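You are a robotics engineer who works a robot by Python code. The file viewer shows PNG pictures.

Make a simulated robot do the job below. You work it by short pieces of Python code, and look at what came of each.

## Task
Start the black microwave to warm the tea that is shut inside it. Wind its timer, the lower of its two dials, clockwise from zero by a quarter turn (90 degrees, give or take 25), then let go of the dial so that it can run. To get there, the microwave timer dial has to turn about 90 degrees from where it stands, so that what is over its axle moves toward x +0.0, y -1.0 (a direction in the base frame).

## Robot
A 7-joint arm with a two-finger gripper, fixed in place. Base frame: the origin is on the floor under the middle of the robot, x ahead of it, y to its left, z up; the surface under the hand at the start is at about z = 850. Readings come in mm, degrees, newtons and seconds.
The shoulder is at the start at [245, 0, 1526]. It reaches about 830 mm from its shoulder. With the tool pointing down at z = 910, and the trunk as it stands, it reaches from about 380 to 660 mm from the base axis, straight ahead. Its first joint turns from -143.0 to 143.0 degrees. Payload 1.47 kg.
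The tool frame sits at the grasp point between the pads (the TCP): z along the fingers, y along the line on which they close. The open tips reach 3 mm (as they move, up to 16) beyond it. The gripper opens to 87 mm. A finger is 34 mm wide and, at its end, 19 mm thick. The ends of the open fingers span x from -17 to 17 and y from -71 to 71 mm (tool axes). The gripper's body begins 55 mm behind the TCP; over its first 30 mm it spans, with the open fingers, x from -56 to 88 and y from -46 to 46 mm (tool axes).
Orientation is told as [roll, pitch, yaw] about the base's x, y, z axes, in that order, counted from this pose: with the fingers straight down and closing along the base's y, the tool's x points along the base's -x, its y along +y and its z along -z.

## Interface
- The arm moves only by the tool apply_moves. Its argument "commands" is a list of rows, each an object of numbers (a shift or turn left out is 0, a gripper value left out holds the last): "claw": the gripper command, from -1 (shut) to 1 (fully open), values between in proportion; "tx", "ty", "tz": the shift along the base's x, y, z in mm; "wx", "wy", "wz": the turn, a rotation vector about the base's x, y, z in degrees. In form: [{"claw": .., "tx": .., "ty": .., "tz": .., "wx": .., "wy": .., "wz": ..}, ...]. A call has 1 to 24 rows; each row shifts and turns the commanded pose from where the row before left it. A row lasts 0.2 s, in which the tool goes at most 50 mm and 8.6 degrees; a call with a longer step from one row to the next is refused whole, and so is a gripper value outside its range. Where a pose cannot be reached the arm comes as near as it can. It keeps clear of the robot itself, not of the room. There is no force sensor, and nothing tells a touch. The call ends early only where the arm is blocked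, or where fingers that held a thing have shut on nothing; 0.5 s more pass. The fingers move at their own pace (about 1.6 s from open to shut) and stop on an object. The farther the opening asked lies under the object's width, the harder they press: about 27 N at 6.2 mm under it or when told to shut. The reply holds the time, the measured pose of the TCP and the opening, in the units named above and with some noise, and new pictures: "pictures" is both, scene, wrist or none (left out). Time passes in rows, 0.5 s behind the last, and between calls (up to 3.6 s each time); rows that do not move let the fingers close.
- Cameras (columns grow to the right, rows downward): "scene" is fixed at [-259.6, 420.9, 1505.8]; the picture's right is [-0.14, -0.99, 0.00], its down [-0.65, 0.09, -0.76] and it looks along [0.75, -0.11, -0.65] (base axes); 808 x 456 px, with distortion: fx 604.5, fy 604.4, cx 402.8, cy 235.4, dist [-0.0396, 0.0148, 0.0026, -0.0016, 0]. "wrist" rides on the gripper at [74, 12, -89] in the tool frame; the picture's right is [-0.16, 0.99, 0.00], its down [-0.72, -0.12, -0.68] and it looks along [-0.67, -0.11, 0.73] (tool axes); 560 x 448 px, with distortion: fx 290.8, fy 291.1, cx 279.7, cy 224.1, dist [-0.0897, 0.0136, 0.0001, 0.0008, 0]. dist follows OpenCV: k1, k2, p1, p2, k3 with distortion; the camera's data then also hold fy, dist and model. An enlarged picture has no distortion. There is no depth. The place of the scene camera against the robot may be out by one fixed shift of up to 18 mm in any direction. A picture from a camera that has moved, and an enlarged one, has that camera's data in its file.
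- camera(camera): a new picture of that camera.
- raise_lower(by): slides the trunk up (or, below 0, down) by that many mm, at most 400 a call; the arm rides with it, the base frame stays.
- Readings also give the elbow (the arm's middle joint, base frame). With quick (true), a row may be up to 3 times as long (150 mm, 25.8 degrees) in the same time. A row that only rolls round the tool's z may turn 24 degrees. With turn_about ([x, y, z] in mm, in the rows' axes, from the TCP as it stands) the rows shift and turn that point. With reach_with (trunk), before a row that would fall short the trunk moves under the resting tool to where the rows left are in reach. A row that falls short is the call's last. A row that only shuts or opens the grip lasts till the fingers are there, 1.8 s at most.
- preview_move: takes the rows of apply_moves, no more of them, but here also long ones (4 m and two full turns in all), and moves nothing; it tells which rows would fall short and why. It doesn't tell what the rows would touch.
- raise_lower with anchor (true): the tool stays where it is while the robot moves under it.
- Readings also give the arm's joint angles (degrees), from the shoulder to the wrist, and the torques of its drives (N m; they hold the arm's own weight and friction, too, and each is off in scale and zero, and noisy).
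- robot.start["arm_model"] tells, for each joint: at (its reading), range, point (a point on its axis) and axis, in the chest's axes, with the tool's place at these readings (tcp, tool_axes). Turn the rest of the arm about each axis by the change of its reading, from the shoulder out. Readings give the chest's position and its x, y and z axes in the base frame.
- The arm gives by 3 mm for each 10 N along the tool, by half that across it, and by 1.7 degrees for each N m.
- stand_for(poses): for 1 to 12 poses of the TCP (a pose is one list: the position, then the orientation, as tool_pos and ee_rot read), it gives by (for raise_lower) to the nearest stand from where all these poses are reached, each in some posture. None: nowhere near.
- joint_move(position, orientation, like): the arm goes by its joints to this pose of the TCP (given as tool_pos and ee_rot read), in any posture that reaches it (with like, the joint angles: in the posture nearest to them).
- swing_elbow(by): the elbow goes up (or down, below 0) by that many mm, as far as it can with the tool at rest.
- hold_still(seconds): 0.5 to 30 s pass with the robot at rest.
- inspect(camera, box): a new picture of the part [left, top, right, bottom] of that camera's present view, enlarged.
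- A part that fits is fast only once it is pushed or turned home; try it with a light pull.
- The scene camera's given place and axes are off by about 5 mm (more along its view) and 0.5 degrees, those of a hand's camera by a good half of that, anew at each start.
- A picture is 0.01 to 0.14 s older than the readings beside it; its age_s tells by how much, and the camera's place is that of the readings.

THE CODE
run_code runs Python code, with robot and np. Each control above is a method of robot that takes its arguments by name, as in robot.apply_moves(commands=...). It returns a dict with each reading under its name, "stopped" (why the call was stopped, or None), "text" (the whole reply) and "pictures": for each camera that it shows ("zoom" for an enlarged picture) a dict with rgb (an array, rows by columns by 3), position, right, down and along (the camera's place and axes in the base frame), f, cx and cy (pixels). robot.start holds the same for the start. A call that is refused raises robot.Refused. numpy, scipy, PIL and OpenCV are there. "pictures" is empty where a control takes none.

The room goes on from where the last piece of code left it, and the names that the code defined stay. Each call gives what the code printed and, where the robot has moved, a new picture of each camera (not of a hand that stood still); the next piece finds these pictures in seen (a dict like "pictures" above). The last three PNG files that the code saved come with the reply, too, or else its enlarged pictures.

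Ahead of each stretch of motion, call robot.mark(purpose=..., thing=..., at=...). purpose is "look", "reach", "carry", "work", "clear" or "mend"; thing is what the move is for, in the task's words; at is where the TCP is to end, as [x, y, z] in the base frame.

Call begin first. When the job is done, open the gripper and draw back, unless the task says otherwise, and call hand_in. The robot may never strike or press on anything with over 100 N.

Request:
begin()

```text
The code runs in /workdir/runs/start0.
time: 0.0
tool_pos: [261.3, 256.3, 1107.0]
ee_rot: [0.1, 0.0, 0.0]
opening: 86.8
joint angles: [-91.7, 7.6, -35.7, 35.4, -97.9, -39.3, 34.2]
joint torques: [-0.39, 6.92, -0.89, 0.08, 0.02, 0.01, -0.06]
elbow: [130.9, 166.2, 1290.1]
trunk travel left (down, up): [-816.0, 424.0]
chest position: [0.3, 1.2, 1440.7]
chest axes: [[1.0, 0.0004, 0.0], [-0.0004, 1.0, 0.0], [0.0, 0.0, 1.0]]
at 0 s; pictures: scene, wrist
```

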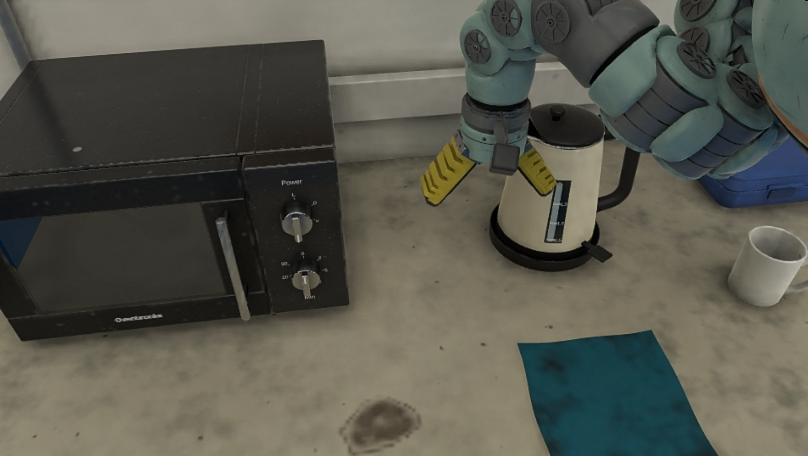

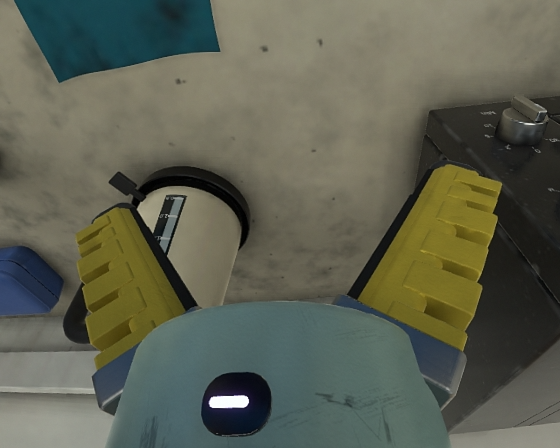

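```python
print({k:(v if k not in('pictures',) else None) for k,v in robot.start.items()})
for k,p in robot.start['pictures'].items():
    print(k,{a:b for a,b in p.items() if a!='rgb'})
from PIL import Image
z1=robot.inspect(camera='scene',box=[240,150,370,320])
z2=robot.inspect(camera='scene',box=[270,240,345,310])
z3=robot.inspect(camera='wrist',box=[460,75,560,175])
for i,z in enumerate((z1,z2,z3)):
    p=z['pictures']['zoom'];print(p['rgb'].shape,{a:b for a,b in p.items() if a!='rgb'})
    Image.fromarray(p['rgb']).save(f'z{i}.png')
```

```text
{'stopped': None, 'text': 'time: 0.0\ntool_pos: [261.3, 256.3, 1107.0]\nee_rot: [0.1, 0.0, 0.0]\nopening: 86.8\njoint angles: [-91.7, 7.6, -35.7, 35.4, -97.9, -39.3, 34.2]\njoint torques: [-0.39, 6.92, -0.89, 0.08, 0.02, 0.01, -0.06]\nelbow: [130.9, 166.2, 1290.1]\ntrunk travel left (down, up): [-816.0, 424.0]\nchest position: [0.3, 1.2, 1440.7]\nchest axes: [[1.0, 0.0004, 0.0], [-0.0004, 1.0, 0.0], [0.0, 0.0, 1.0]]', 'time': 0.0, 'tool_pos': [261.3, 256.3, 1107.0], 'ee_rot': [0.1, 0.0, 0.0], 'opening': 86.8, 'joint angles': [-91.7, 7.6, -35.7, 35.4, -97.9, -39.3, 34.2], 'joint torques': [-0.39, 6.92, -0.89, 0.08, 0.02, 0.01, -0.06], 'elbow': [130.9, 166.2, 1290.1], 'trunk travel left (down, up)': [-816.0, 424.0], 'chest position': [0.3, 1.2, 1440.7], 'chest axes': [[1.0, 0.0004, 0.0], [-0.0004, 1.0, 0.0], [0.0, 0.0, 1.0]], 'pictures': None, 'arm_model': {'at': [-91.71, 7.6, -35.73, 35.42, -97.92, -39.35, 34.21], 'range': [[-141.0, 141.0], [-24.0, 37.0], [-36.0, 36.0], [-17.0, 37.0], [-164.0, 164.0], [-39.0, 39.0], [-172.0, 172.0]], 'point': [[245.0, 0.0, 85.0], [244.4, 18.5, -91.9], [216.0, 50.6, -170.3], [129.6, 166.5, -150.8], [163.9, 189.8, -128.7], [261.7, 256.5, -151.6], [261.7, 256.5, -211.6]], 'axis': [[0.0, 0.0, -1.0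], [2.9987, 0.0896, 0.0], [0.0551, -1.843, -0.7748], [1.2278, 1.5065, -3.4961], [0.7295, 0.4968, 0.4702], [1.6894, -2.4791, -0.0018], [-0.0001, 0.0006, -1.0]], 'slides': [False, False, False, False, False, False, False], 'tcp': [261.6, 256.6, -334.0], 'tool_axes': [[-1.0, -0.001, 0.0001], [-0.001, 1.0, 0.0006], [-0.0001, 0.0006, -1.0]]}}
scene {'position': array([-259.6,  420.9, 1505.8]), 'right': array([-0.1422, -0.9898,  0.    ]), 'down': array([-0.6477,  0.093 , -0.7562]), 'along': array([ 0.7485, -0.1075, -0.6543]), 'f': 604.5, 'cx': 402.8, 'cy': 235.4, 'fy': 604.4, 'dist': array([-0.0396,  0.0148,  0.0026, -0.0016,  0.    ]), 'model': 'radial', 'age_s': 0.114}
wrist {'position': array([ 187.5,  268.6, 1195.8]), 'right': array([0.1573, 0.9876, 0.0017]), 'down': array([ 0.7242, -0.1165,  0.6797]), 'along': array([ 0.6714, -0.1057, -0.7335]), 'f': 290.8, 'cx': 279.7, 'cy': 224.1, 'fy': 291.1, 'dist': array([-0.0897,  0.0136,  0.0001,  0.0008,  0.    ]), 'model': 'radial', 'age_s': 0.045}
(455, 808, 3) {'position': array([-259.6,  420.9, 1505.8]), 'right': array([-0.1422, -0.9898,  0.    ]), 'down': array([-0.6477,  0.093 , -0.7562]), 'along': array([ 0.7485, -0.1075, -0.6543]), 'f': 1614.9, 'cx': 665.8, 'cy': 229.2, 'age_s': 0.114}
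(455, 808, 3) {'position': array([-259.6,  420.9, 1505.8]), 'right': array([-0.1422, -0.9898,  0.    ]), 'down': array([-0.6477,  0.093 , -0.7562]), 'along': array([ 0.7485, -0.1075, -0.6543]), 'f': 3929.1, 'cx': 1023.4, 'cy': -29.4, 'age_s': 0.114}
(445, 560, 3) {'position': array([ 187.5,  268.6, 1195.8]), 'right': array([0.1573, 0.9876, 0.0017]), 'down': array([ 0.7242, -0.1165,  0.6797]), 'along': array([ 0.6714, -0.1057, -0.7335]), 'f': 1128.6, 'cx': -687.3, 'cy': 643.0, 'age_s': 0.045}
at 0 s; pictures: z0.png, z1.png, z2.png
```

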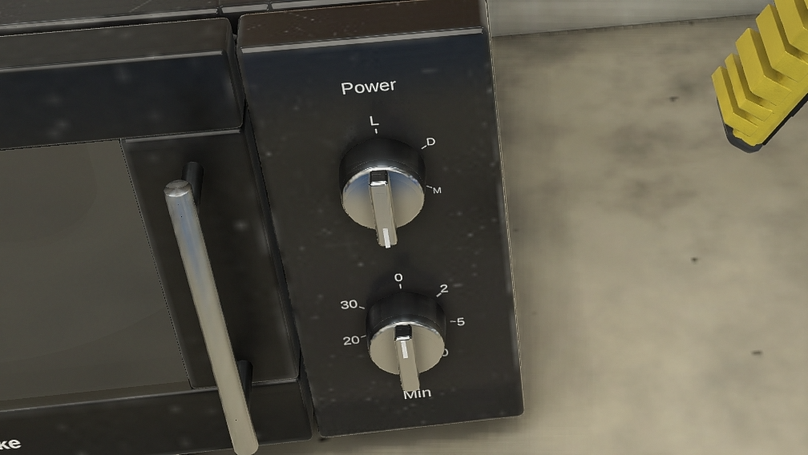

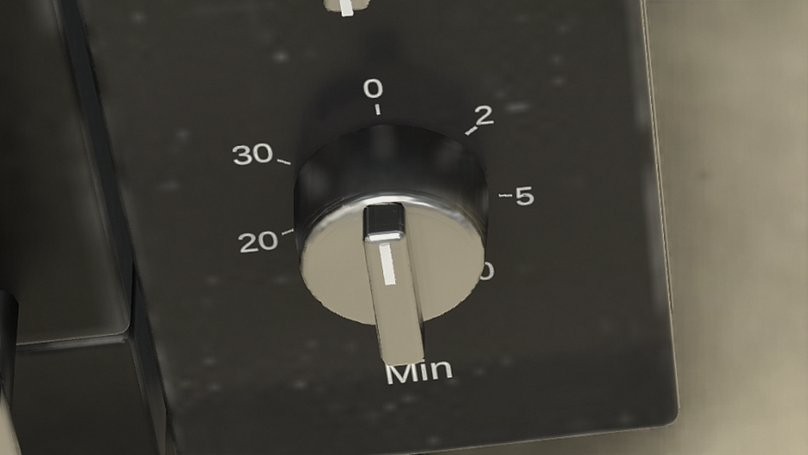

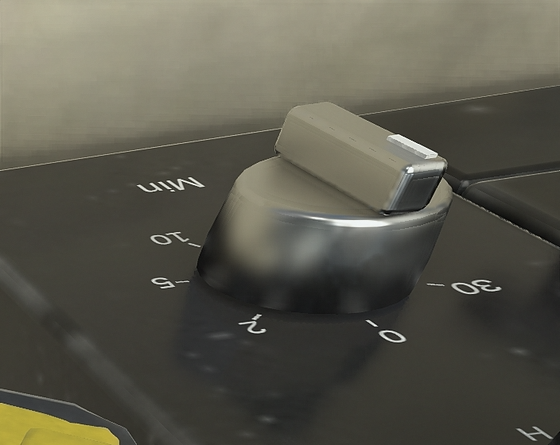

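```python
import cv2
def ray(p,u,v):
    if 'dist' in p:
        K=np.array([[p['f'],0,p['cx']],[0,p.get('fy',p['f']),p['cy']],[0,0,1]])
        x,y=cv2.undistortPoints(np.array([[[u,v]]],float),K,np.array(p['dist']))[0,0]
    else:
        x,y=(u-p['cx'])/p['f'],(v-p['cy'])/p['f']
    d=p['along']+x*p['right']+y*p['down']
    return np.array(p['position']),d/np.linalg.norm(d)
def tri(*rs):
    A=sum(np.eye(3)-np.outer(d,d) for o,d in rs);b=sum((np.eye(3)-np.outer(d,d))@o for o,d in rs)
    X=np.linalg.solve(A,b)
    return X,[np.linalg.norm(np.cross(X-o,d)) for o,d in rs]
def onz(r,z):
    o,d=r;return o+d*(z-o[2])/d[2]
np.set_printoptions(precision=2,suppress=True)
S=z2['pictures']['zoom'];W=z3['pictures']['zoom']
F={'t0':((377.5,109.5),(372,324)),'t2':((471,130),(257,317)),'t5':((505,196),(183,282)),'t30':((284,161),(435,285)),'mtop':((385,245),(433,155)),'mbot':((390,284),(392,137)),'Min':((419,372),(170,185)),'barbot':((403,364),(311,104)),'0':((373,88),(392,336))}
for k,(a,b) in F.items():
    print(k,*tri(ray(S,*a),ray(W,*b)))
s0=robot.start['pictures']['scene'];w0=robot.start['pictures']['wrist']
print('corner',tri(ray(S,677,423),ray(w0,430,110)))
print('cloth',tri(ray(s0,518,343),ray(w0,220,51)),tri(ray(s0,652,330),ray(w0,60,82)))
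for uv in [(349,305),(22,340)]:print(onz(ray(s0,*uv),860))
for z in (1080,1100,1120):
  print([onz(ray(s0,*uv),z) for uv in [(334,146),(0,175),(324,40),(32,61)]])
z4=robot.inspect(camera='scene',box=[0,20,400,350])
Image.fromarray(z4['pictures']['zoom']['rgb']).save('z0.png')
```

```text
t0 [329.32 468.04 975.63] [np.float64(4.162637475924918), np.float64(4.162637475924763)]
t2 [329.23 450.35 967.49] [np.float64(4.0326035012670705), np.float64(4.032603501267171)]
t5 [329.45 445.48 948.26] [np.float64(4.2411779319568375), np.float64(4.241177931956954)]
t30 [329.43 487.91 963.98] [np.float64(4.118532761890747), np.float64(4.118532761890819)]
mtop [296.79 468.22 969.65] [np.float64(4.296095409913393), np.float64(4.296095409913683)]
mbot [297.39 468.52 958.26] [np.float64(4.2901003858258795), np.float64(4.2901003858258075)]
Min [329.66 468.17 899.21] [np.float64(4.3823556664485155), np.float64(4.382355666448509)]
barbot [298.85 468.62 933.89] [np.float64(4.280264178699041), np.float64(4.280264178699046)]
0 [329.18 468.19 981.41] [np.float64(3.992884774015314), np.float64(3.9928847740153834)]
corner (array([330.89, 415.38, 873.46]), [np.float64(4.508446198685089), np.float64(4.508446198685057)])
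cloth (array([244.  , 191.84, 850.35]), [np.float64(3.5301167071663504), np.float64(3.5301167071663584)]) (array([239.52,  -6.04, 846.91]), [np.float64(2.483365198269766), np.float64(2.4833651982698486)])
[338.52 413.28 860.  ]
[337.33 863.65 860.  ]
[array([ 416.38,  414.23, 1080.  ]), array([ 412.86,  827.58, 1080.  ]), array([ 760.73,  412.37, 1080.  ]), array([ 753.52,  894.93, 1080.  ])]
[array([ 384.63,  414.54, 1100.  ]), array([ 381.28,  808.47, 1100.  ]), array([ 712.81,  412.77, 1100.  ]), array([ 705.93,  872.66, 1100.  ])]
[array([ 352.88,  414.86, 1120.  ]), array([ 349.69,  789.37, 1120.  ]), array([ 664.88,  413.17, 1120.  ]), array([ 658.35,  850.4 , 1120.  ])]
at 0 s; pictures: z0.png
```

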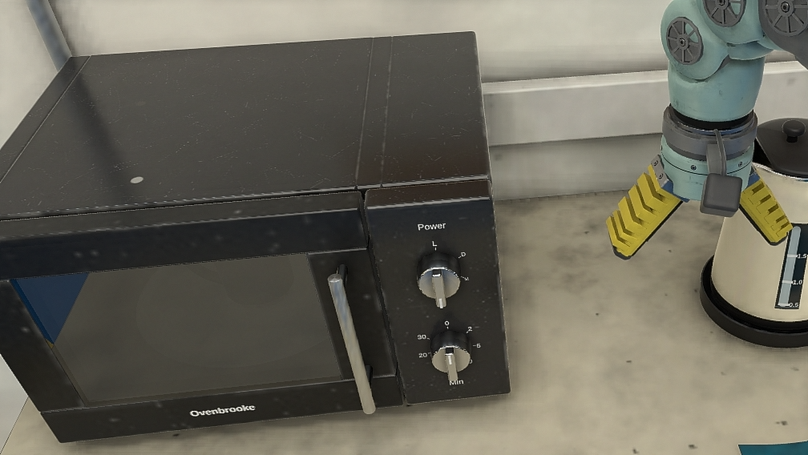

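```python
from scipy.spatial.transform import Rotation as Rot, Slerp
import warnings;warnings.filterwarnings('ignore')
R0=np.diag([-1.,1,-1])
def Rof(e):return Rot.from_euler('xyz',e,degrees=True).as_matrix()@R0
def eof(R):return Rot.from_matrix(R@R0.T).as_euler('xyz',degrees=True)
def rv(v):return Rot.from_rotvec(v,degrees=True).as_matrix()
Rup=np.array([[0,0,1],[0,-1,0],[1,0,0.]]).T
print(eof(Rup))
for a0 in (0,-90,180,90):
    poses=[]
    for x,a in ((240,0),(295,0),(295,45),(295,90),(230,90)):
        poses.append([x,468,952]+[float(v) for v in eof(rv([a0+a,0,0])@Rup)])
    r=robot.stand_for(poses=poses);print(a0,r['text'])
def onx(r,x):
    o,d=r;return o+d*(x-o[0])/d[0]
Z=z1['pictures']['zoom']
print('handle base',onx(ray(Z,193,170),328),onx(ray(Z,243,370),328),'top',onx(ray(Z,178,187),290),onx(ray(Z,245,450),290))
print('upper dial',onx(ray(Z,384,200),309),onx(ray(Z,342,200),309),'lower',onx(ray(S,301,262),309),onx(ray(S,485,250),309))
print('bar',onx(ray(S,366,240),297),onx(ray(S,404,238),297),onx(ray(S,384,364),297),onx(ray(S,423,361),297))
print('kettle',onz(ray(s0,545,230),860),onz(ray(s0,565,122),1060))
```

```text
[180.  90.   0.]
0 by: None
-90 by: None
180 by: None
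90 by: None
handle base [ 328.    550.05 1053.42] [328.   549.62 925.47] top [ 290.    549.43 1074.39] [290.   549.53 908.34]
upper dial [ 309.    466.92 1041.79] [ 309.    485.26 1043.96] lower [309.   484.58 949.9 ] [309.   448.27 948.11]
bar [297.   470.21 965.82] [297.   462.92 965.34] [297.   470.42 930.91] [297.   462.68 930.62]
kettle [459.44  79.79 860.  ] [ 466.21   78.77 1060.  ]
at 0 s; pictures: scene, wrist
```

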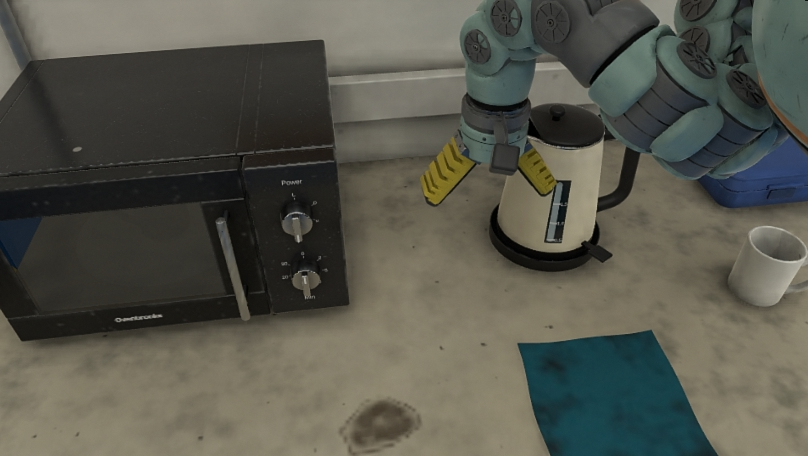

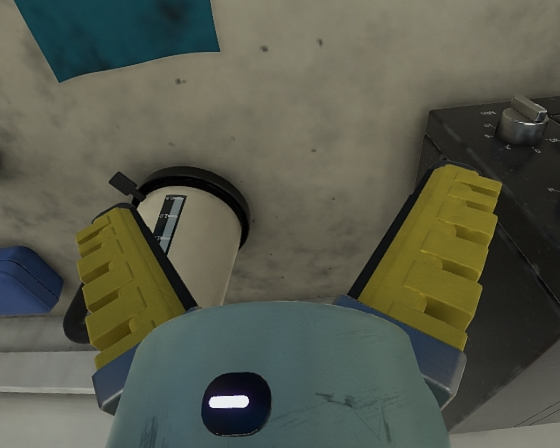

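```python
from scipy.optimize import least_squares
M=robot.start['arm_model']
q0=np.array(M['at']);rng=np.array(M['range']);P=np.array(M['point']);AX=np.array(M['axis'])
chest0=np.array(robot.start['chest position'])
def fk(q,dz=0,full=False):
    R=np.eye(3);t=np.zeros(3);pts=[]
    for i in range(7):
        pts.append(R@P[i]+t)
        Ri=cv2.Rodrigues(AX[i]*np.radians(q[i]-q0[i]))[0]
        t=R@(P[i]-Ri@P[i])+t;R=R@Ri
    c=chest0+[0,0,dz]
    p=R@np.array(M['tcp'])+t+c;Rt=R@np.array(M['tool_axes']).T
    if full:return p,Rt,np.array(pts)+c
    return p,Rt
def ik(p,R,dz,qi,w=0.0):
    def f(q):
        a,b=fk(q,dz)
        return np.r_[a-p,3*Rot.from_matrix(b@R.T).as_rotvec(degrees=True),w*(q-qi)]
    s=least_squares(f,np.clip(qi,rng[:,0]+.01,rng[:,1]-.01),bounds=(rng[:,0],rng[:,1]),max_nfev=80)
    return s.x,np.linalg.norm(s.fun[:6])
rs=np.random.RandomState(0)
for dz in (0,-100,-200,-300,-400):
  for x in (250,295):
    res=[ik(np.array([x,468,952.]),Rup,dz,rs.uniform(rng[:,0],rng[:,1])) for _ in range(10)]
    res.sort(key=lambda r:r[1])
    for q,e in res[:2]:print(dz,x,q,round(e,1),fk(q,dz,True)[2][3])
for x in (230,260,295):
    print(x,robot.stand_for(poses=[[x,468,952,180,90,0]])['text'],robot.stand_for(poses=[[x,468,952,0,-90,0]])['text'])
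```

```text
0 250 [ -89.11    4.33  -19.36    5.68 -113.86  -27.82  -43.23] 180.4 [ 165.78  169.16 1225.61]
0 250 [ -89.13    4.34  -19.35    5.68 -113.83  -27.82  -43.23] 180.4 [ 165.76  169.17 1225.62]
0 295 [ -82.53    3.92  -19.23    5.11 -118.65  -27.31  -42.36] 173.0 [ 185.51  174.49 1222.18]
0 295 [ -82.53    3.92  -19.23    5.12 -118.65  -27.31  -42.36] 173.0 [ 185.51  174.48 1222.18]
-100 250 [ -93.65    7.36  -19.18    6.29 -109.48  -31.35  -52.77] 139.0 [ 152.03  180.07 1150.28]
-100 250 [ -93.66    7.37  -19.18    6.29 -109.47  -31.34  -52.77] 139.0 [ 152.01  180.07 1150.28]
-100 295 [ -87.32    6.97  -19.22    5.83 -113.3   -30.67  -52.08] 130.4 [ 172.13  187.16 1146.92]
-100 295 [ -87.33    6.97  -19.21    5.83 -113.29  -30.66  -52.08] 130.4 [ 172.11  187.16 1146.91]
-200 250 [ -96.37   10.75  -19.      6.53 -107.96  -34.43  -63.2 ] 107.6 [ 142.41  190.34 1080.78]
-200 250 [ -96.38   10.75  -19.      6.53 -107.95  -34.42  -63.2 ] 107.6 [ 142.4   190.34 1080.78]
-200 295 [ -90.37   10.45  -19.05    6.22 -110.54  -33.59  -62.75] 98.1 [ 162.64  198.92 1078.01]
-200 295 [ -90.38   10.45  -19.04    6.22 -110.52  -33.59  -62.74] 98.1 [ 162.62  198.92 1078.02]
-300 250 [ -97.76   14.5   -18.83    6.54 -108.29  -36.5   -74.84] 87.8 [ 136.94  197.78 1017.14]
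-300 250 [-99.83  14.93   3.     7.98  95.2   24.35 103.14] 88.2 [ 189.33  217.36 1008.98]
-300 295 [ -92.     14.35  -18.84    6.38 -109.58  -35.55  -74.59] 77.6 [ 157.16  207.38 1015.64]
-300 295 [ -92.     14.34  -18.84    6.38 -109.58  -35.55  -74.59] 77.6 [ 157.16  207.38 1015.64]
-400 250 [ -98.28   18.5   -18.6     6.42 -109.57  -37.23  -87.29] 81.1 [135.28 199.59 957.26]
-400 250 [ -98.29   18.5   -18.59    6.42 -109.57  -37.22  -87.29] 81.1 [135.28 199.59 957.27]
-400 295 [ -92.67   18.52  -18.59    6.39 -109.61  -36.2   -87.22] 70.8 [155.24 209.41 957.47]
-400 295 [ -92.67   18.52  -18.59    6.39 -109.61  -36.2   -87.22] 70.8 [155.24 209.41 957.47]
230 by: None by: None
260 by: None by: None
295 by: -400.0 by: -400.0
at 0 s; pictures: scene, wrist
```

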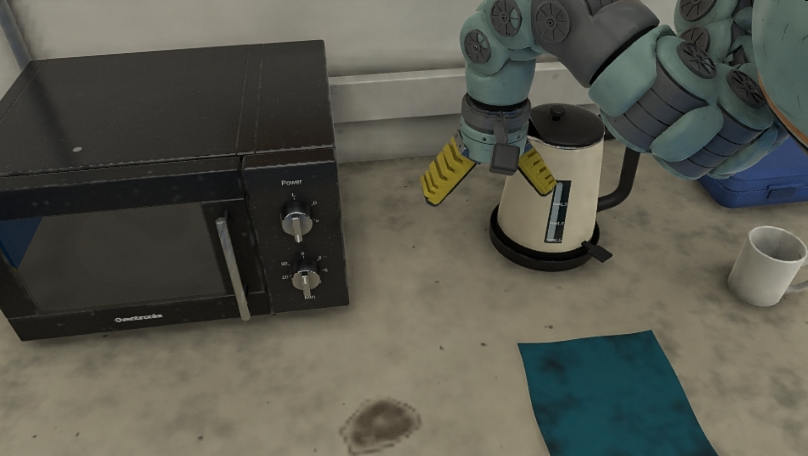

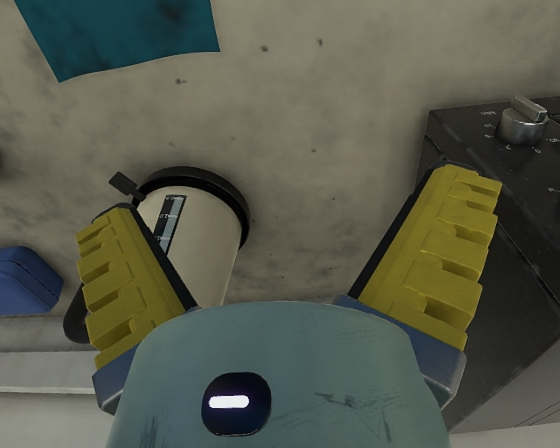

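```python
Rdn=rv([180,0,0])@Rup
C=np.array([300,468,950.])
def pose(p,R):return [float(v) for v in p]+[float(v) for v in eof(R)]
for nm,Rb in (('camup',Rup),('camdown',Rdn)):
  for t in (10,15,20,25,30,35,40,45,60):
    Rg=rv([0,t,0])@Rb
    poses=[]
    for back,a in ((50,0),(8,0),(8,45),(8,90),(50,90)):
        R=rv([a,0,0])@Rg
        poses.append(pose(C-back*R[:,2],R))
    print(nm,t,robot.stand_for(poses=poses)['text'],[robot.stand_for(poses=[p])['by'] for p in poses])
def row(p0,Ra,p1,Rb,**k):
    w=Rot.from_matrix(Rb@Ra.T).as_rotvec(degrees=True);d=np.array(p1)-p0
    return dict(tx=float(d[0]),ty=float(d[1]),tz=float(d[2]),wx=float(w[0]),wy=float(w[1]),wz=float(w[2]),**k)
ps=np.array(robot.start['tool_pos']);Rs=Rof(robot.start['ee_rot'])
Rg=rv([0,40,0])@Rdn
print(robot.preview_move(commands=[row(ps,Rs,C-50*Rg[:,2],Rg)]))
```

```text
camup 10 by: None [None, -400.0, -400.0, -400.0, -400.0]
camup 15 by: None [None, -400.0, -300.0, -300.0, -300.0]
camup 20 by: None [-400.0, -300.0, -300.0, -300.0, -300.0]
camup 25 by: None [None, -300.0, -300.0, -300.0, -300.0]
camup 30 by: None [None, -300.0, -200.0, -300.0, -300.0]
camup 35 by: -300.0 [-300.0, -300.0, -200.0, -300.0, -200.0]
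camup 40 by: -300.0 [-300.0, -300.0, -200.0, -200.0, -200.0]
camup 45 by: -300.0 [-300.0, -300.0, -200.0, -200.0, -200.0]
camup 60 by: -200.0 [-200.0, -200.0, -100.0, -200.0, -200.0]
camdown 10 by: None [None, -400.0, -400.0, -400.0, -400.0]
camdown 15 by: None [None, -400.0, -300.0, -300.0, -300.0]
camdown 20 by: None [None, -400.0, -300.0, -300.0, -300.0]
camdown 25 by: -300.0 [-400.0, -300.0, -300.0, -300.0, -300.0]
camdown 30 by: -300.0 [-300.0, -300.0, -200.0, -300.0, -300.0]
camdown 35 by: -300.0 [-300.0, -300.0, -200.0, -300.0, -200.0]
camdown 40 by: -300.0 [-300.0, -300.0, -200.0, -200.0, -200.0]
camdown 45 by: -300.0 [-300.0, -300.0, -200.0, -200.0, -200.0]
camdown 60 by: -200.0 [-200.0, -200.0, -100.0, -200.0, -200.0]
{'stopped': None, 'text': "would fall short: row 1 (row 1: the arm can't take that pose from this posture; short by 45.0 mm and 9.0 degrees; the last pose is in reach with the trunk moved by -200.0 mm; with reach_with the robot looks for a place from which the rows are in reach)", 'would fall short': "row 1 (row 1: the arm can't take that pose from this posture; short by 45.0 mm and 9.0 degrees; the last pose is in reach with the trunk moved by -200.0 mm; with reach_with the robot looks for a place from which the rows are in reach)", 'pictures': {}}
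at 0 s; pictures: scene, wrist
```

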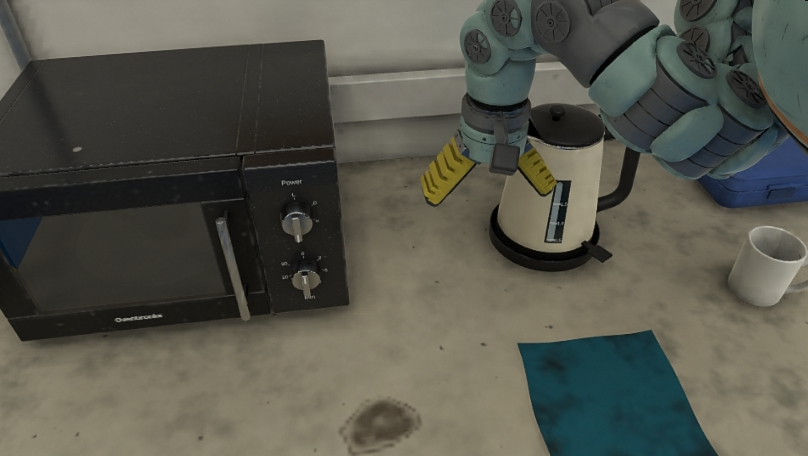

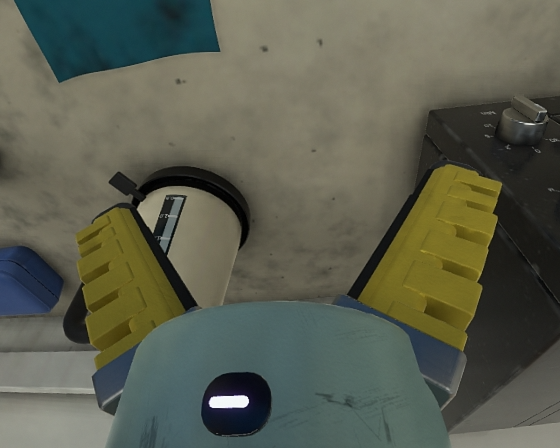

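```python
za=robot.inspect(camera='scene',box=[405,110,575,215])['pictures']['zoom']
zb=robot.inspect(camera='wrist',box=[330,140,530,330])['pictures']['zoom']
zc=robot.inspect(camera='scene',box=[440,0,808,320])['pictures']['zoom']
for i,p in enumerate((za,zb,zc)):Image.fromarray(p['rgb']).save(f'z{i}.png')
```

```text
at 0 s; pictures: z0.png, z1.png, z2.png
```

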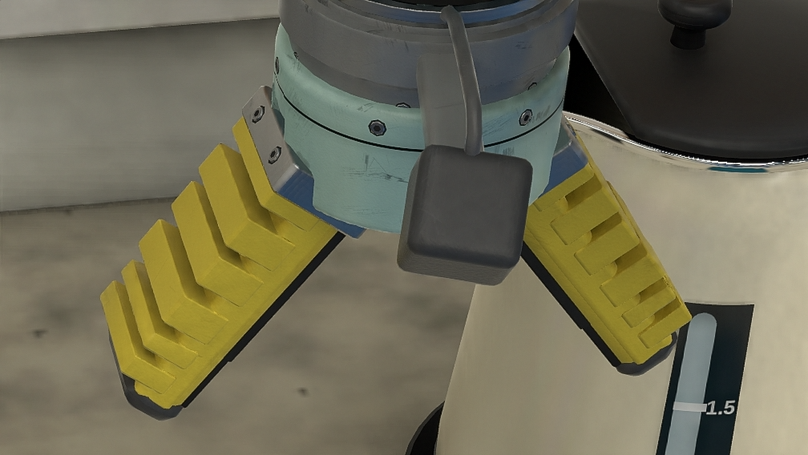

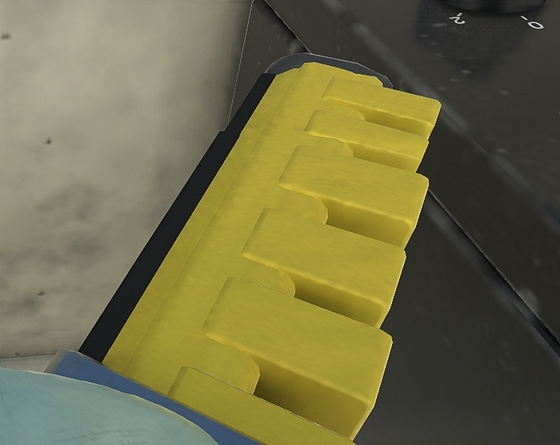

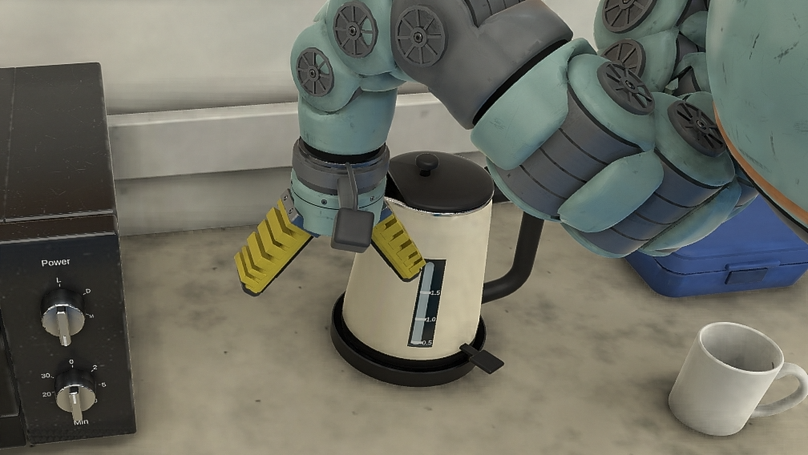

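```python
print(onz(ray(s0,807,455),850),onz(ray(s0,0,455),850),'mug',onz(ray(s0,757,285),850))
for t in (20,25,30,35):
  Rg=rv([0,t,0])@Rdn
  G=np.array([299,468,946.])-16*Rg[:,2]
  for dz in (250,300,330,360):
    up=np.array([0,0,dz])
    way=[(ps,Rs),(G-40*Rg[:,2]+up,Rg),(G+up,Rg)]
    for a in (30,60,90):
        Ra=rv([a,0,0]);way.append((C+Ra@(G-C)+up,Ra@Rg))
    way.append((way[-1][0]-80*way[-1][1][:,2],way[-1][1]))
    rows=[row(*way[i],*way[i+1]) for i in range(len(way)-1)]
    print(t,dz,robot.preview_move(commands=rows)['text'][:260])
for t in (30,40,50):
  Rg=rv([0,t,0])@Rdn
  for p in ([245,400,1060],[245,430,1060],[245,468,1100],[245,380,1100]):
    print(t,p,robot.preview_move(commands=[row(ps,Rs,p,Rg)])['text'][:200])
```

```text
[  30.43 -105.27  850.  ] [167.44 839.43 850.  ] mug [ 299.31 -209.28  850.  ]
20 250 would fall short: row 1, 2, 3, 5, 6 (row 1: joint 3, 6 at its end (1 is at the shoulder); short by 102.0 mm and 30.0 degrees; another posture of the arm reaches the last pose; with reach_with the robot looks for a place from which the rows are in reach)
20 300 would fall short: row 1, 2, 3 (row 1: joint 3, 6 at its end (1 is at the shoulder); short by 138.0 mm and 36.0 degrees; another posture of the arm reaches the last pose; with reach_with the robot looks for a place from which the rows are in reach)
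20 330 would fall short: row 1, 2, 3 (row 1: joint 3, 6 at its end (1 is at the shoulder); short by 169.0 mm and 42.0 degrees; another posture of the arm reaches the last pose; with reach_with the robot looks for a place from which the rows are in reach)
20 360 would fall short: row 1, 2, 3 (row 1: joint 3, 6 at its end (1 is at the shoulder); short by 202.0 mm and 46.0 degrees; another posture of the arm reaches the last pose; with reach_with the robot looks for a place from which the rows are in reach)
25 250 would fall short: row 1, 2, 3, 6 (row 1: joint 3, 6 at its end (1 is at the shoulder); short by 104.0 mm and 28.0 degrees; another posture of the arm reaches the last pose; with reach_with the robot looks for a place from which the rows are in reach)
25 300 would fall short: row 1, 2, 3 (row 1: joint 3, 6 at its end (1 is at the shoulder); short by 146.0 mm and 36.0 degrees; another posture of the arm reaches the last pose; with reach_with the robot looks for a place from which the rows are in reach)
25 330 would fall short: row 1, 2, 3 (row 1: joint 3, 6 at its end (1 is at the shoulder); short by 180.0 mm and 41.0 degrees; another posture of the arm reaches the last pose; with reach_with the robot looks for a place from which the rows are in reach)
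25 360 would fall short: row 1, 2, 3 (row 1: joint 3, 6 at its end (1 is at the shoulder); short by 214.0 mm and 45.0 degrees; another posture of the arm reaches the last pose; with reach_with the robot looks for a place from which the rows are in reach)
30 250 would fall short: row 1, 2, 3 (row 1: joint 3, 6 at its end (1 is at the shoulder); short by 111.0 mm and 27.0 degrees; another posture of the arm reaches the last pose; with reach_with the robot looks for a place from which the rows are in reach)
30 300 would fall short: row 1, 2, 3 (row 1: joint 3, 6 at its end (1 is at the shoulder); short by 164.0 mm and 36.0 degrees; another posture of the arm reaches the last pose; with reach_with the robot looks for a place from which the rows are in reach)
30 330 would fall short: row 1, 2, 3 (row 1: joint 3, 6 at its end (1 is at the shoulder); short by 198.0 mm and 40.0 degrees; another posture of the arm reaches the last pose; with reach_with the robot looks for a place from which the rows are in reach)
30 360 would fall short: row 1, 2, 3 (row 1: joint 3, 6 at its end (1 is at the shoulder); short by 234.0 mm and 45.0 degrees; another posture of the arm reaches the last pose; with reach_with the robot looks for a place from which the rows are in reach)
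35 250 would fall short: row 1, 2, 3 (row 1: joint 3, 6 at its end (1 is at the shoulder); short by 117.0 mm and 27.0 degrees; another posture of the arm reaches the last pose; with reach_with the robot looks for a place from which the rows are in reach)
35 300 would fall short: row 1, 2, 3 (row 1: joint 3, 6 at its end (1 is at the shoulder); short by 177.0 mm and 35.0 degrees; another posture of the arm reaches the last pose; with reach_with the robot looks for a place from which the rows are in reach)
35 330 would fall short: row 1, 2, 3 (row 1: joint 3, 6 at its end (1 is at the shoulder); short by 211.0 mm and 39.0 degrees; another posture of the arm reaches the last pose; with reach_with the robot looks for a place from which the rows are in reach)
35 360 would fall short: row 1, 2, 3 (row 1: joint 3, 6 at its end (1 is at the shoulder); short by 248.0 mm and 43.0 degrees; another posture of the arm reaches the last pose; with reach_with the robot looks for a place from which the rows are in reach)
30 [245, 400, 1060] every row is in reach
30 [245, 430, 1060] would fall short: row 1 (row 1: the arm can't take that pose from this posture; short by 12.0 mm and 4.0 degrees; the last pose is in reach with the trunk moved by -50.0 mm; with reach_with the robot 
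30 [245, 468, 1100] would fall short: row 1 (row 1: the arm can't take that pose from this posture; short by 25.0 mm and 7.0 degrees; the last pose is in reach with the trunk moved by -150.0 mm; with reach_with the robot
30 [245, 380, 1100] every row is in reach
40 [245, 400, 1060] every row is in reach
40 [245, 430, 1060] every row is in reach
40 [245, 468, 1100] would fall short: row 1 (row 1: the arm can't take that pose from this posture; short by 12.0 mm and 3.0 degrees; the last pose is in reach with the trunk moved by -100.0 mm; with reach_with the robot
40 [245, 380, 1100] every row is in reach
50 [245, 400, 1060] every row is in reach
50 [245, 430, 1060] every row is in reach
50 [245, 468, 1100] every row is in reach
50 [245, 380, 1100] every row is in reach
at 0 s; pictures: scene, wrist
```

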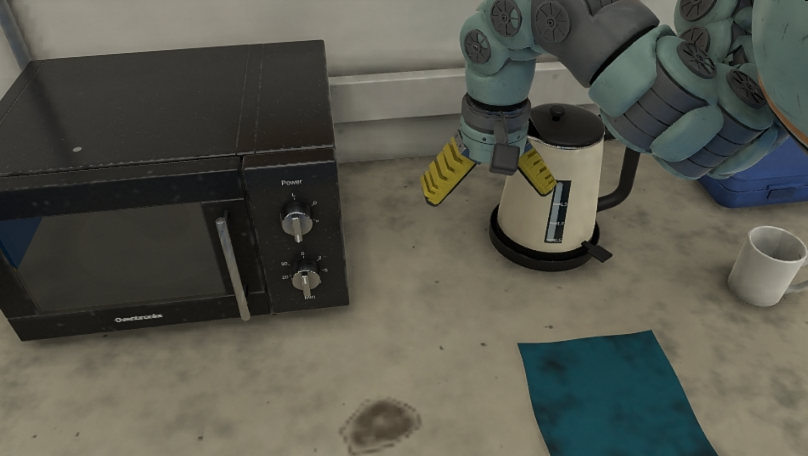

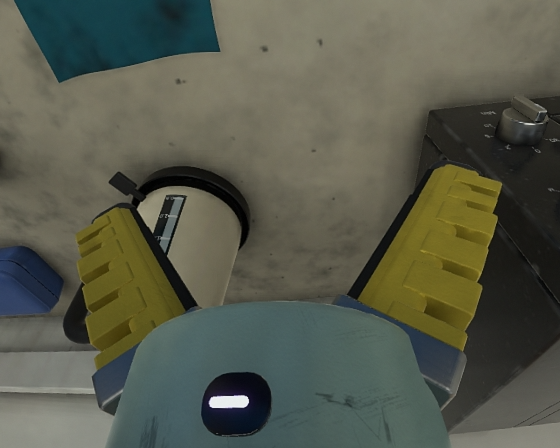

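```python
def prev(way):
    return robot.preview_move(commands=[row(*way[i],*way[i+1]) for i in range(len(way)-1)])['text']
for t in (25,30,35,40):
  Rg=rv([0,t,0])@Rdn
  G=np.array([299,468,946.])-16*Rg[:,2]
  for dz in (200,250,300,340):
   for yaw in (0,20):
    up=np.array([0,0,dz])
    mid=np.array([245,395+yaw*2,1050.]);Rm=rv([0,0,yaw])@Rg
    way=[(ps,Rs),(mid,Rm),(mid+up,Rm),(G-30*Rg[:,2]+up,Rg),(G+up,Rg)]
    for a in (30,60,90):
        Ra=rv([a,0,0]);way.append((C+Ra@(G-C)+up,Ra@Rg))
    way.append((way[-1][0]-80*way[-1][1][:,2],way[-1][1]))
    print(t,dz,yaw,prev(way)[:150])
```

```text
25 200 0 would fall short: row 1, 3, 4, 5, 7, 8 (row 1: the arm can't take that pose from this posture; short by 5.0 mm and 2.0 degrees; another posture of the
25 200 20 would fall short: row 3, 4, 5, 7, 8 (row 3: the arm can't take that pose from this posture; short by 15.0 mm and 3.0 degrees; another posture of the a
25 250 0 would fall short: row 1, 2, 3, 8 (row 1: the arm can't take that pose from this posture; short by 5.0 mm and 2.0 degrees; another posture of the arm r
25 250 20 would fall short: row 3, 8 (row 3: the arm can't take that pose from this posture; short by 5.0 mm and 1.0 degrees; another posture of the arm reaches
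25 300 0 would fall short: row 1, 2, 3 (row 1: the arm can't take that pose from this posture; short by 5.0 mm and 2.0 degrees; another posture of the arm reac
25 300 20 would fall short: row 3, 4 (row 3: the arm would meet the robot's body; short by 60.0 mm and 14.0 degrees; another posture of the arm reaches the last
25 340 0 would fall short: row 1, 2, 3, 6, 7, 8 (row 1: the arm can't take that pose from this posture; short by 5.0 mm and 2.0 degrees; another posture of the
25 340 20 would fall short: row 3, 4, 5 (row 3: the arm would meet the robot's body; short by 77.0 mm and 17.0 degrees; another posture of the arm reaches the l
30 200 0 would fall short: row 2, 3, 4, 7, 8 (row 2: joint 2, 3, 6 at its end (1 is at the shoulder); short by 20.0 mm and 0.0 degrees; another posture of the 
30 200 20 would fall short: row 3, 4, 7, 8 (row 3: the arm can't take that pose from this posture; short by 7.0 mm and 2.0 degrees; another posture of the arm r
30 250 0 would fall short: row 2, 3 (row 2: joint 2, 3, 6 at its end (1 is at the shoulder); short by 70.0 mm and 0.0 degrees; another posture of the arm reach
30 250 20 would fall short: row 3, 4 (row 3: joint 6 at its end (1 is at the shoulder); short by 56.0 mm and 13.0 degrees; another posture of the arm reaches th
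30 300 0 would fall short: row 2, 3, 6, 7, 8 (row 2: joint 2, 3, 6 at its end (1 is at the shoulder); short by 120.0 mm and 0.0 degrees; another posture of the
30 300 20 would fall short: row 3, 4, 5 (row 3: joint 6 at its end (1 is at the shoulder); short by 85.0 mm and 19.0 degrees; another posture of the arm reaches
30 340 0 would fall short: row 2, 3, 5, 6, 7, 8 (row 2: joint 2, 3, 6 at its end (1 is at the shoulder); short by 158.0 mm and 0.0 degrees; another posture of 
30 340 20 would fall short: row 2, 3, 4, 5 (row 2: joint 6 at its end (1 is at the shoulder); short by 25.0 mm and 1.0 degrees; another posture of the arm reach
35 200 0 would fall short: row 2, 3, 7, 8 (row 2: joint 6 at its end (1 is at the shoulder); short by 129.0 mm and 1.0 degrees; another posture of the arm reac
35 200 20 would fall short: row 7, 8 (row 7: joint 7 at its end (1 is at the shoulder); short by 1.0 mm and 5.0 degrees; another posture of the arm reaches the 
35 250 0 would fall short: row 2, 3, 4 (row 2: joint 6 at its end (1 is at the shoulder); short by 179.0 mm and 1.0 degrees; another posture of the arm reaches
35 250 20 would fall short: row 3, 4 (row 3: joint 6 at its end (1 is at the shoulder); short by 71.0 mm and 16.0 degrees; another posture of the arm reaches th
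35 300 0 would fall short: row 2, 3, 4, 5 (row 2: joint 6 at its end (1 is at the shoulder); short by 229.0 mm and 1.0 degrees; another posture of the arm reac
35 300 20 would fall short: row 2, 3, 4, 5 (row 2: joint 6 at its end (1 is at the shoulder); short by 20.0 mm and 1.0 degrees; another posture of the arm reach
35 340 0 would fall short: row 2, 3, 4, 5 (row 2: joint 6 at its end (1 is at the shoulder); short by 274.0 mm and 0.0 degrees; another posture of the arm reac
35 340 20 would fall short: row 2, 3, 4, 5 (row 2: joint 6 at its end (1 is at the shoulder); short by 70.0 mm and 0.0 degrees; another posture of the arm reach
40 200 0 would fall short: row 2, 3, 8 (row 2: joint 6 at its end (1 is at the shoulder); short by 124.0 mm and 0.0 degrees; another posture of the arm reaches
40 200 20 would fall short: row 3, 8 (row 3: joint 6 at its end (1 is at the shoulder); short by 36.0 mm and 10.0 degrees; another posture of the arm reaches th
40 250 0 would fall short: row 2, 3, 4 (row 2: joint 6 at its end (1 is at the shoulder); short by 174.0 mm and 0.0 degrees; another posture of the arm reaches
40 250 20 would fall short: row 2, 3, 4 (row 2: joint 6 at its end (1 is at the shoulder); short by 8.0 mm and 0.0 degrees; another posture of the arm reaches t
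40 300 0 would fall short: row 2, 3, 4, 5 (row 2: joint 6 at its end (1 is at the shoulder); short by 224.0 mm and 0.0 degrees; another posture of the arm reac
40 300 20 would fall short: row 2, 3, 4, 5 (row 2: joint 6 at its end (1 is at the shoulder); short by 58.0 mm and 0.0 degrees; another posture of the arm reach
40 340 0 would fall short: row 2, 3, 4, 5 (row 2: joint 6 at its end (1 is at the shoulder); short by 266.0 mm and 0.0 degrees; another posture of the arm reac
40 340 20 would fall short: row 2, 3, 4, 5 (row 2: joint 6 at its end (1 is at the shoulder); short by 96.0 mm and 0.0 degrees; another posture of the arm reach
at 0 s; pictures: scene, wrist
```

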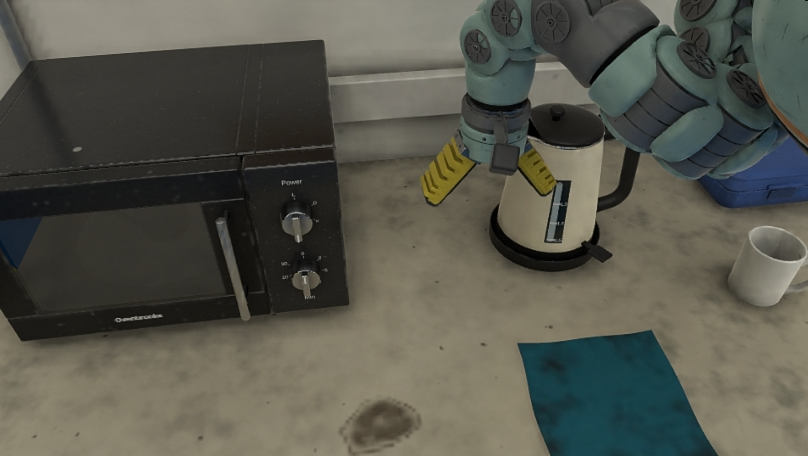

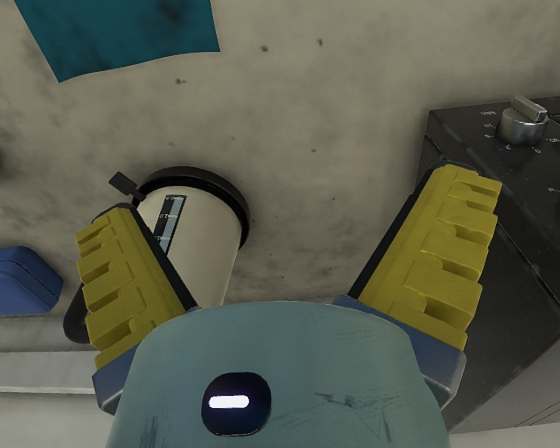

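```python
def Rx(a):c,s=np.cos(a),np.sin(a);return np.array([[1,0,0],[0,c,-s],[0,s,c]])
def Ry(a):c,s=np.cos(a),np.sin(a);return np.array([[c,0,s],[0,1,0],[-s,0,c]])
def Rz(a):c,s=np.cos(a),np.sin(a);return np.array([[c,-s,0],[s,c,0],[0,0,1]])
N=[1,3,2,4,1,3,1]
# local axes
R=np.eye(3);LA=[]
for i in range(7):
    a=np.round(R.T@AX[i]/N[i]);LA.append(a);R=R@rv(a*N[i]*q0[i])
RT=np.round(R.T@np.array(M['tool_axes']).T,3);RT=Rot.from_matrix(RT).as_matrix()
LL=[[85],[47]*3,[47]*2,[47]*4,[48.2],[47,47,60],[122.4]]
def fk(q,dz=0,full=False):
    R=np.eye(3);p=chest0+[245,0,85+dz];pts=[p]
    for i in range(7):
        Ri=cv2.Rodrigues(LA[i]*np.radians(q[i]))[0]
        for L in LL[i]:
            R=R@Ri;p=p-L*R[:,2];pts.append(p)
    return (p,R@RT,np.array(pts)) if full else (p,R@RT)
print(LA,fk(q0))
Nn=np.array(N)
def margin(q):return (np.minimum(q-rng[:,0],rng[:,1]-q)*Nn).min()
def family(p,R,dz,qi):
    out=[];q=qi.copy()
    for q3 in np.arange(-36,36.1,6):
        def f(v):
            qq=np.r_[v[:2],q3,v[2:]];a,b=fk(qq,dz)
            return np.r_[a-p,3*Rot.from_matrix(b@R.T).as_rotvec(degrees=True)]
        s=least_squares(f,np.delete(q,2),max_nfev=40)
        if np.linalg.norm(s.fun)<.5:
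            q=np.r_[s.x[:2],q3,s.x[2:]];out.append(q)
    return out
qi=np.array([-95,12,-30,18,-110,-35,90.])
for t in (25,30,35):
  Rg=rv([0,t,0])@Rdn;G=np.array([299,468,946.])-16*Rg[:,2]
  for dz in (-220,-260,-300):
    for nm,p,R in (('pre',G-30*Rg[:,2],Rg),('g',G,Rg),('end',C+rv([90,0,0])@(G-C),rv([90,0,0])@Rg)):
        f=family(p,R,dz,qi)
        if f:
            b=max(f,key=margin);print(t,dz,nm,[int(q[2]) for q in f if margin(q)>0],b,round(margin(b),1),fk(b,dz,True)[2][9])
        else:print(t,dz,nm,None)
```

```text
[array([ 0.,  0., -1.]), array([ 0., -1.,  0.]), array([-1., -0.,  0.]), array([-0., -1.,  0.]), array([ 0., -0., -1.]), array([ 0., -1.,  0.]), array([ 0., -0., -1.])] (array([ 261.86,  257.98, 1106.65]), array([[-1., -0., -0.],
       [-0.,  1.,  0.],
       [ 0.,  0., -1.]]))
25 -220 pre None
25 -220 g None
25 -220 end [] [-117.29   13.06    0.     11.82  -89.86  -30.76  183.54] -11.5 [133.41 218.05 959.9 ]
25 -260 pre None
25 -260 g [-12, -6, 0, 6] [-121.54   26.6     6.      1.77  -60.76  -35.47  101.27] 10.6 [ 108.44  308.12 1070.  ]
25 -260 end [] [-117.29   12.7     0.     14.84  -90.3   -30.76  172.56] -0.6 [132.93 218.99 929.23]
25 -300 pre [0, 6] [-124.42   30.64    6.     -1.03  -62.91  -36.4   102.03] 7.8 [  87.88  308.78 1081.88]
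25 -300 g [0, 6, 12] [-130.26   28.77   12.      0.81  -62.56  -34.89   97.17] 10.7 [  99.99  306.19 1061.25]
25 -300 end [-24, -18, -12, -6, 0, 6, 12, 18] [-117.28   13.      0.     17.    -90.67  -30.73  162.98] 9.0 [130.34 224.09 903.04]
30 -220 pre None
30 -220 g [-6, 0, 6] [-119.98   27.26    6.     -0.53  -55.1   -33.28  107.91] 17.2 [ 116.42  312.67 1109.43]
30 -220 end [] [ -51.     18.29  -36.     -5.82 -118.38  -35.99  210.77] -38.8 [ 177.14  239.94 1033.38]
30 -260 pre [0, 6] [-123.26   27.82    6.      2.19  -57.54  -36.55   98.94] 7.4 [  97.02  307.36 1091.79]
30 -260 g [-18, -6, 0, 6, 12] [-128.99   27.64   12.      1.21  -55.94  -34.06   99.08] 12.0 [ 108.57  307.05 1085.66]
30 -260 end [-12, -6, 0, 6, 12] [-116.87   10.73    0.     17.38  -89.36  -28.98  168.26] 3.7 [142.77 203.54 917.92]
30 -300 pre [6] [-123.58   28.08    6.      4.26  -60.84  -38.18   90.7 ] 2.5 [  94.84  306.69 1066.15]
30 -300 g [6, 12] [-129.2    27.1    12.      4.51  -58.    -36.29   89.07] 8.1 [ 107.54  305.28 1053.48]
30 -300 end [-30, -24, -18, -12, -6, 0, 6, 12, 18] [-116.88   11.18    0.     19.43  -88.87  -29.03  158.68] 13.3 [139.38 210.12 892.65]
35 -220 pre [-12, -6, 0, 6] [-121.63   26.29    6.      3.37  -51.65  -35.92   99.6 ] 9.2 [ 108.09  307.38 1112.82]
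35 -220 g [-12, -6, 0, 6, 12] [-127.31   27.89   12.     -0.53  -50.75  -32.    104.04] 13.7 [ 117.7   310.87 1120.93]
35 -220 end [] [-116.12    8.89    0.     17.06  -89.23  -27.05  175.04] -3.0 [155.34 184.71 936.72]
35 -260 pre [6, 12] [-130.39   28.8    12.      1.9   -53.3   -35.33   96.07] 10.6 [  99.12  305.87 1106.99]
35 -260 g [0, 6, 12] [-127.65   25.64   12.      5.38  -50.78  -35.92   90.74] 9.3 [ 118.28  305.12 1075.13]
35 -260 end [-18, -12, -6, 0, 6, 12, 18] [-116.14    8.94    0.     19.64  -87.63  -27.15  164.45] 7.6 [153.14 189.03 908.77]
35 -300 pre [12] [-130.68   29.58   12.      3.28  -56.33  -36.83   89.54] 6.5 [  96.84  305.56 1085.98]
35 -300 g [6, 12, 18] [-127.75   26.56   12.      6.57  -53.99  -37.3    84.39] 5.1 [ 115.64  306.66 1055.04]
35 -300 end [-30, -24, -18, -12, -6, 0, 6, 12, 18] [-116.17    9.51    0.     21.64  -86.24  -27.34  154.67] 17.3 [149.12 196.9  884.04]
at 0 s; pictures: none, as the robot has not moved
```

```python
for nm,Rb,q7 in (('dn',Rdn,100),('up',Rup,-80)):
 for t in (30,35,38):
  Rg=rv([0,t,0])@Rb;G=np.array([299,468,946.])-16*Rg[:,2];Pp=G-30*Rg[:,2]
  for dz in (210,230,250):
    up=np.array([0,0,dz])
    qp,e=ik(Pp,Rg,-dz,np.array([-110,25,-6,5,-60,-35,q7*1.]),w=0.02)
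    way=[(ps,Rs)]+[fk(q0+(qp-q0)*s) for s in (.2,.4,.6,.8)]+[(Pp+up,Rg),(G+up,Rg)]
    for a in (30,60,90,97):
        Ra=rv([a,0,0]);way.append((C+Ra@(G-C)+up,Ra@Rg))
    way.append((way[-2][0]-70*way[-2][1][:,2]+[0,-10,20],way[-2][1]))
    print(nm,t,dz,qp,round(e,1),prev(way)[:140])
  print([w[0] for w in way[:6]])
```

```text
dn 30 210 [-110.18   27.56   -2.66   -0.36  -55.48  -35.48  111.14] 2.4 would fall short: row 5, 9, 10, 11 (row 5: the arm can't take that pose from this posture; short by 8.0 mm and 3.0 degrees; another posture 
dn 30 230 [-109.75   27.31   -3.12    1.26  -57.18  -36.88  106.38] 0.0 would fall short: row 8, 9, 10, 11 (row 8: joint 3, 7 at its end (1 is at the shoulder); short by 3.0 mm and 17.0 degrees; another posture o
dn 30 250 [-108.95   26.42   -3.96    3.85  -60.43  -38.45   99.64] 0.0 would fall short: row 10 (row 10: joint 7 at its end (1 is at the shoulder); short by 1.0 mm and 6.0 degrees; another posture of the arm rea
[array([ 261.3,  256.3, 1107. ]), array([ 238.63,  350.62, 1162.08]), array([ 207.35,  413.55, 1199.9 ]), array([ 196.2 ,  454.64, 1216.07]), array([ 216.55,  475.39, 1219.91]), array([ 259.16,  468.  , 1219.  ])]
dn 35 210 [-107.74   25.3    -3.59    4.42  -55.28  -37.38  101.57] 0.0 would fall short: row 9, 10, 11 (row 9: joint 7 at its end (1 is at the shoulder); short by 1.0 mm and 3.0 degrees; another posture of the a
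dn 35 230 [-107.43   25.15   -4.06    5.88  -57.5   -38.54   96.95] 0.0 would fall short: row 10, 11 (row 10: joint 7 at its end (1 is at the shoulder); short by 1.0 mm and 7.0 degrees; another posture of the arm
dn 35 250 [-112.2    25.4    -0.89    6.77  -57.68  -39.     92.4 ] 0.0 would fall short: row 10 (row 10: joint 7 at its end (1 is at the shoulder); short by 0.0 mm and 4.0 degrees; another posture of the arm rea
[array([ 261.3,  256.3, 1107. ]), array([ 242.24,  347.44, 1160.26]), array([ 214.36,  409.22, 1198.14]), array([ 204.41,  450.41, 1216.51]), array([ 222.88,  472.35, 1222.89]), array([ 261.32,  468.  , 1222.38])]
dn 38 210 [-106.35   24.47   -4.06    6.45  -54.72  -38.14   97.35] 0.0 would fall short: row 10, 11 (row 10: joint 7 at its end (1 is at the shoulder); short by 1.0 mm and 9.0 degrees; another posture of the arm
dn 38 230 [-107.85   24.63   -3.23    7.47  -55.97  -39.     93.26] 0.0 would fall short: row 10 (row 10: joint 7 at its end (1 is at the shoulder); short by 1.0 mm and 6.0 degrees; another posture of the arm rea
dn 38 250 [-116.27   25.26    2.66    7.73  -54.01  -39.     89.28] 0.0 every row is in reach
[array([ 261.3,  256.3, 1107. ]), array([ 242.84,  348.59, 1161.02]), array([ 214.84,  411.01, 1199.62]), array([ 205.49,  452.57, 1218.89]), array([ 224.9 ,  474.12, 1226.05]), array([ 262.75,  468.  , 1224.32])]
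up 30 210 [-110.18   27.56   -2.66   -0.36  -55.48  -35.48  -68.86] 2.4 would fall short: row 5 (row 5: the arm can't take that pose from this posture; short by 9.0 mm and 6.0 degrees; another posture of the arm 
up 30 230 [-109.75   27.31   -3.12    1.26  -57.18  -36.88  -73.62] 0.0 every row is in reach
up 30 250 [-108.95   26.42   -3.96    3.85  -60.43  -38.45  -80.36] 0.0 every row is in reach
[array([ 261.3,  256.3, 1107. ]), array([ 238.63,  350.62, 1162.08]), array([ 207.35,  413.55, 1199.9 ]), array([ 196.2 ,  454.64, 1216.07]), array([ 216.55,  475.39, 1219.91]), array([ 259.16,  468.  , 1219.  ])]
up 35 210 [-107.74   25.3    -3.59    4.42  -55.28  -37.38  -78.43] 0.0 every row is in reach
up 35 230 [-107.43   25.15   -4.06    5.88  -57.5   -38.54  -83.05] 0.0 would fall short: row 8, 9, 11 (row 8: joint 2, 3 at its end (1 is at the shoulder); short by 3.0 mm and 23.0 degrees; another posture of th
up 35 250 [-112.2    25.4    -0.89    6.77  -57.68  -39.    -87.6 ] 0.0 would fall short: row 8, 9, 10, 11 (row 8: joint 2, 3 at its end (1 is at the shoulder); short by 4.0 mm and 30.0 degrees; another posture o
[array([ 261.3,  256.3, 1107. ]), array([ 242.24,  347.44, 1160.26]), array([ 214.36,  409.22, 1198.14]), array([ 204.41,  450.41, 1216.51]), array([ 222.88,  472.35, 1222.89]), array([ 261.32,  468.  , 1222.38])]
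up 38 210 [-106.35   24.47   -4.06    6.45  -54.72  -38.14  -82.65] 0.0 would fall short: row 8, 9, 11 (row 8: joint 2, 3 at its end (1 is at the shoulder); short by 3.0 mm and 19.0 degrees; another posture of th
up 38 230 [-107.85   24.63   -3.23    7.47  -55.97  -39.    -86.74] 0.0 would fall short: row 8, 9, 10, 11 (row 8: joint 2, 3 at its end (1 is at the shoulder); short by 4.0 mm and 31.0 degrees; another posture o
up 38 250 [-116.27   25.26    2.66    7.73  -54.01  -39.    -90.72] 0.0 would fall short: row 7, 8, 9, 10, 11 (row 7: joint 2, 3 at its end (1 is at the shoulder); short by 2.0 mm and 8.0 degrees; another posture
[array([ 261.3,  256.3, 1107. ]), array([ 242.84,  348.59, 1161.02]), array([ 214.84,  411.01, 1199.62]), array([ 205.49,  452.57, 1218.89]), array([ 224.9 ,  474.12, 1226.05]), array([ 262.75,  468.  , 1224.32])]
at 0 s; pictures: scene, wrist
```

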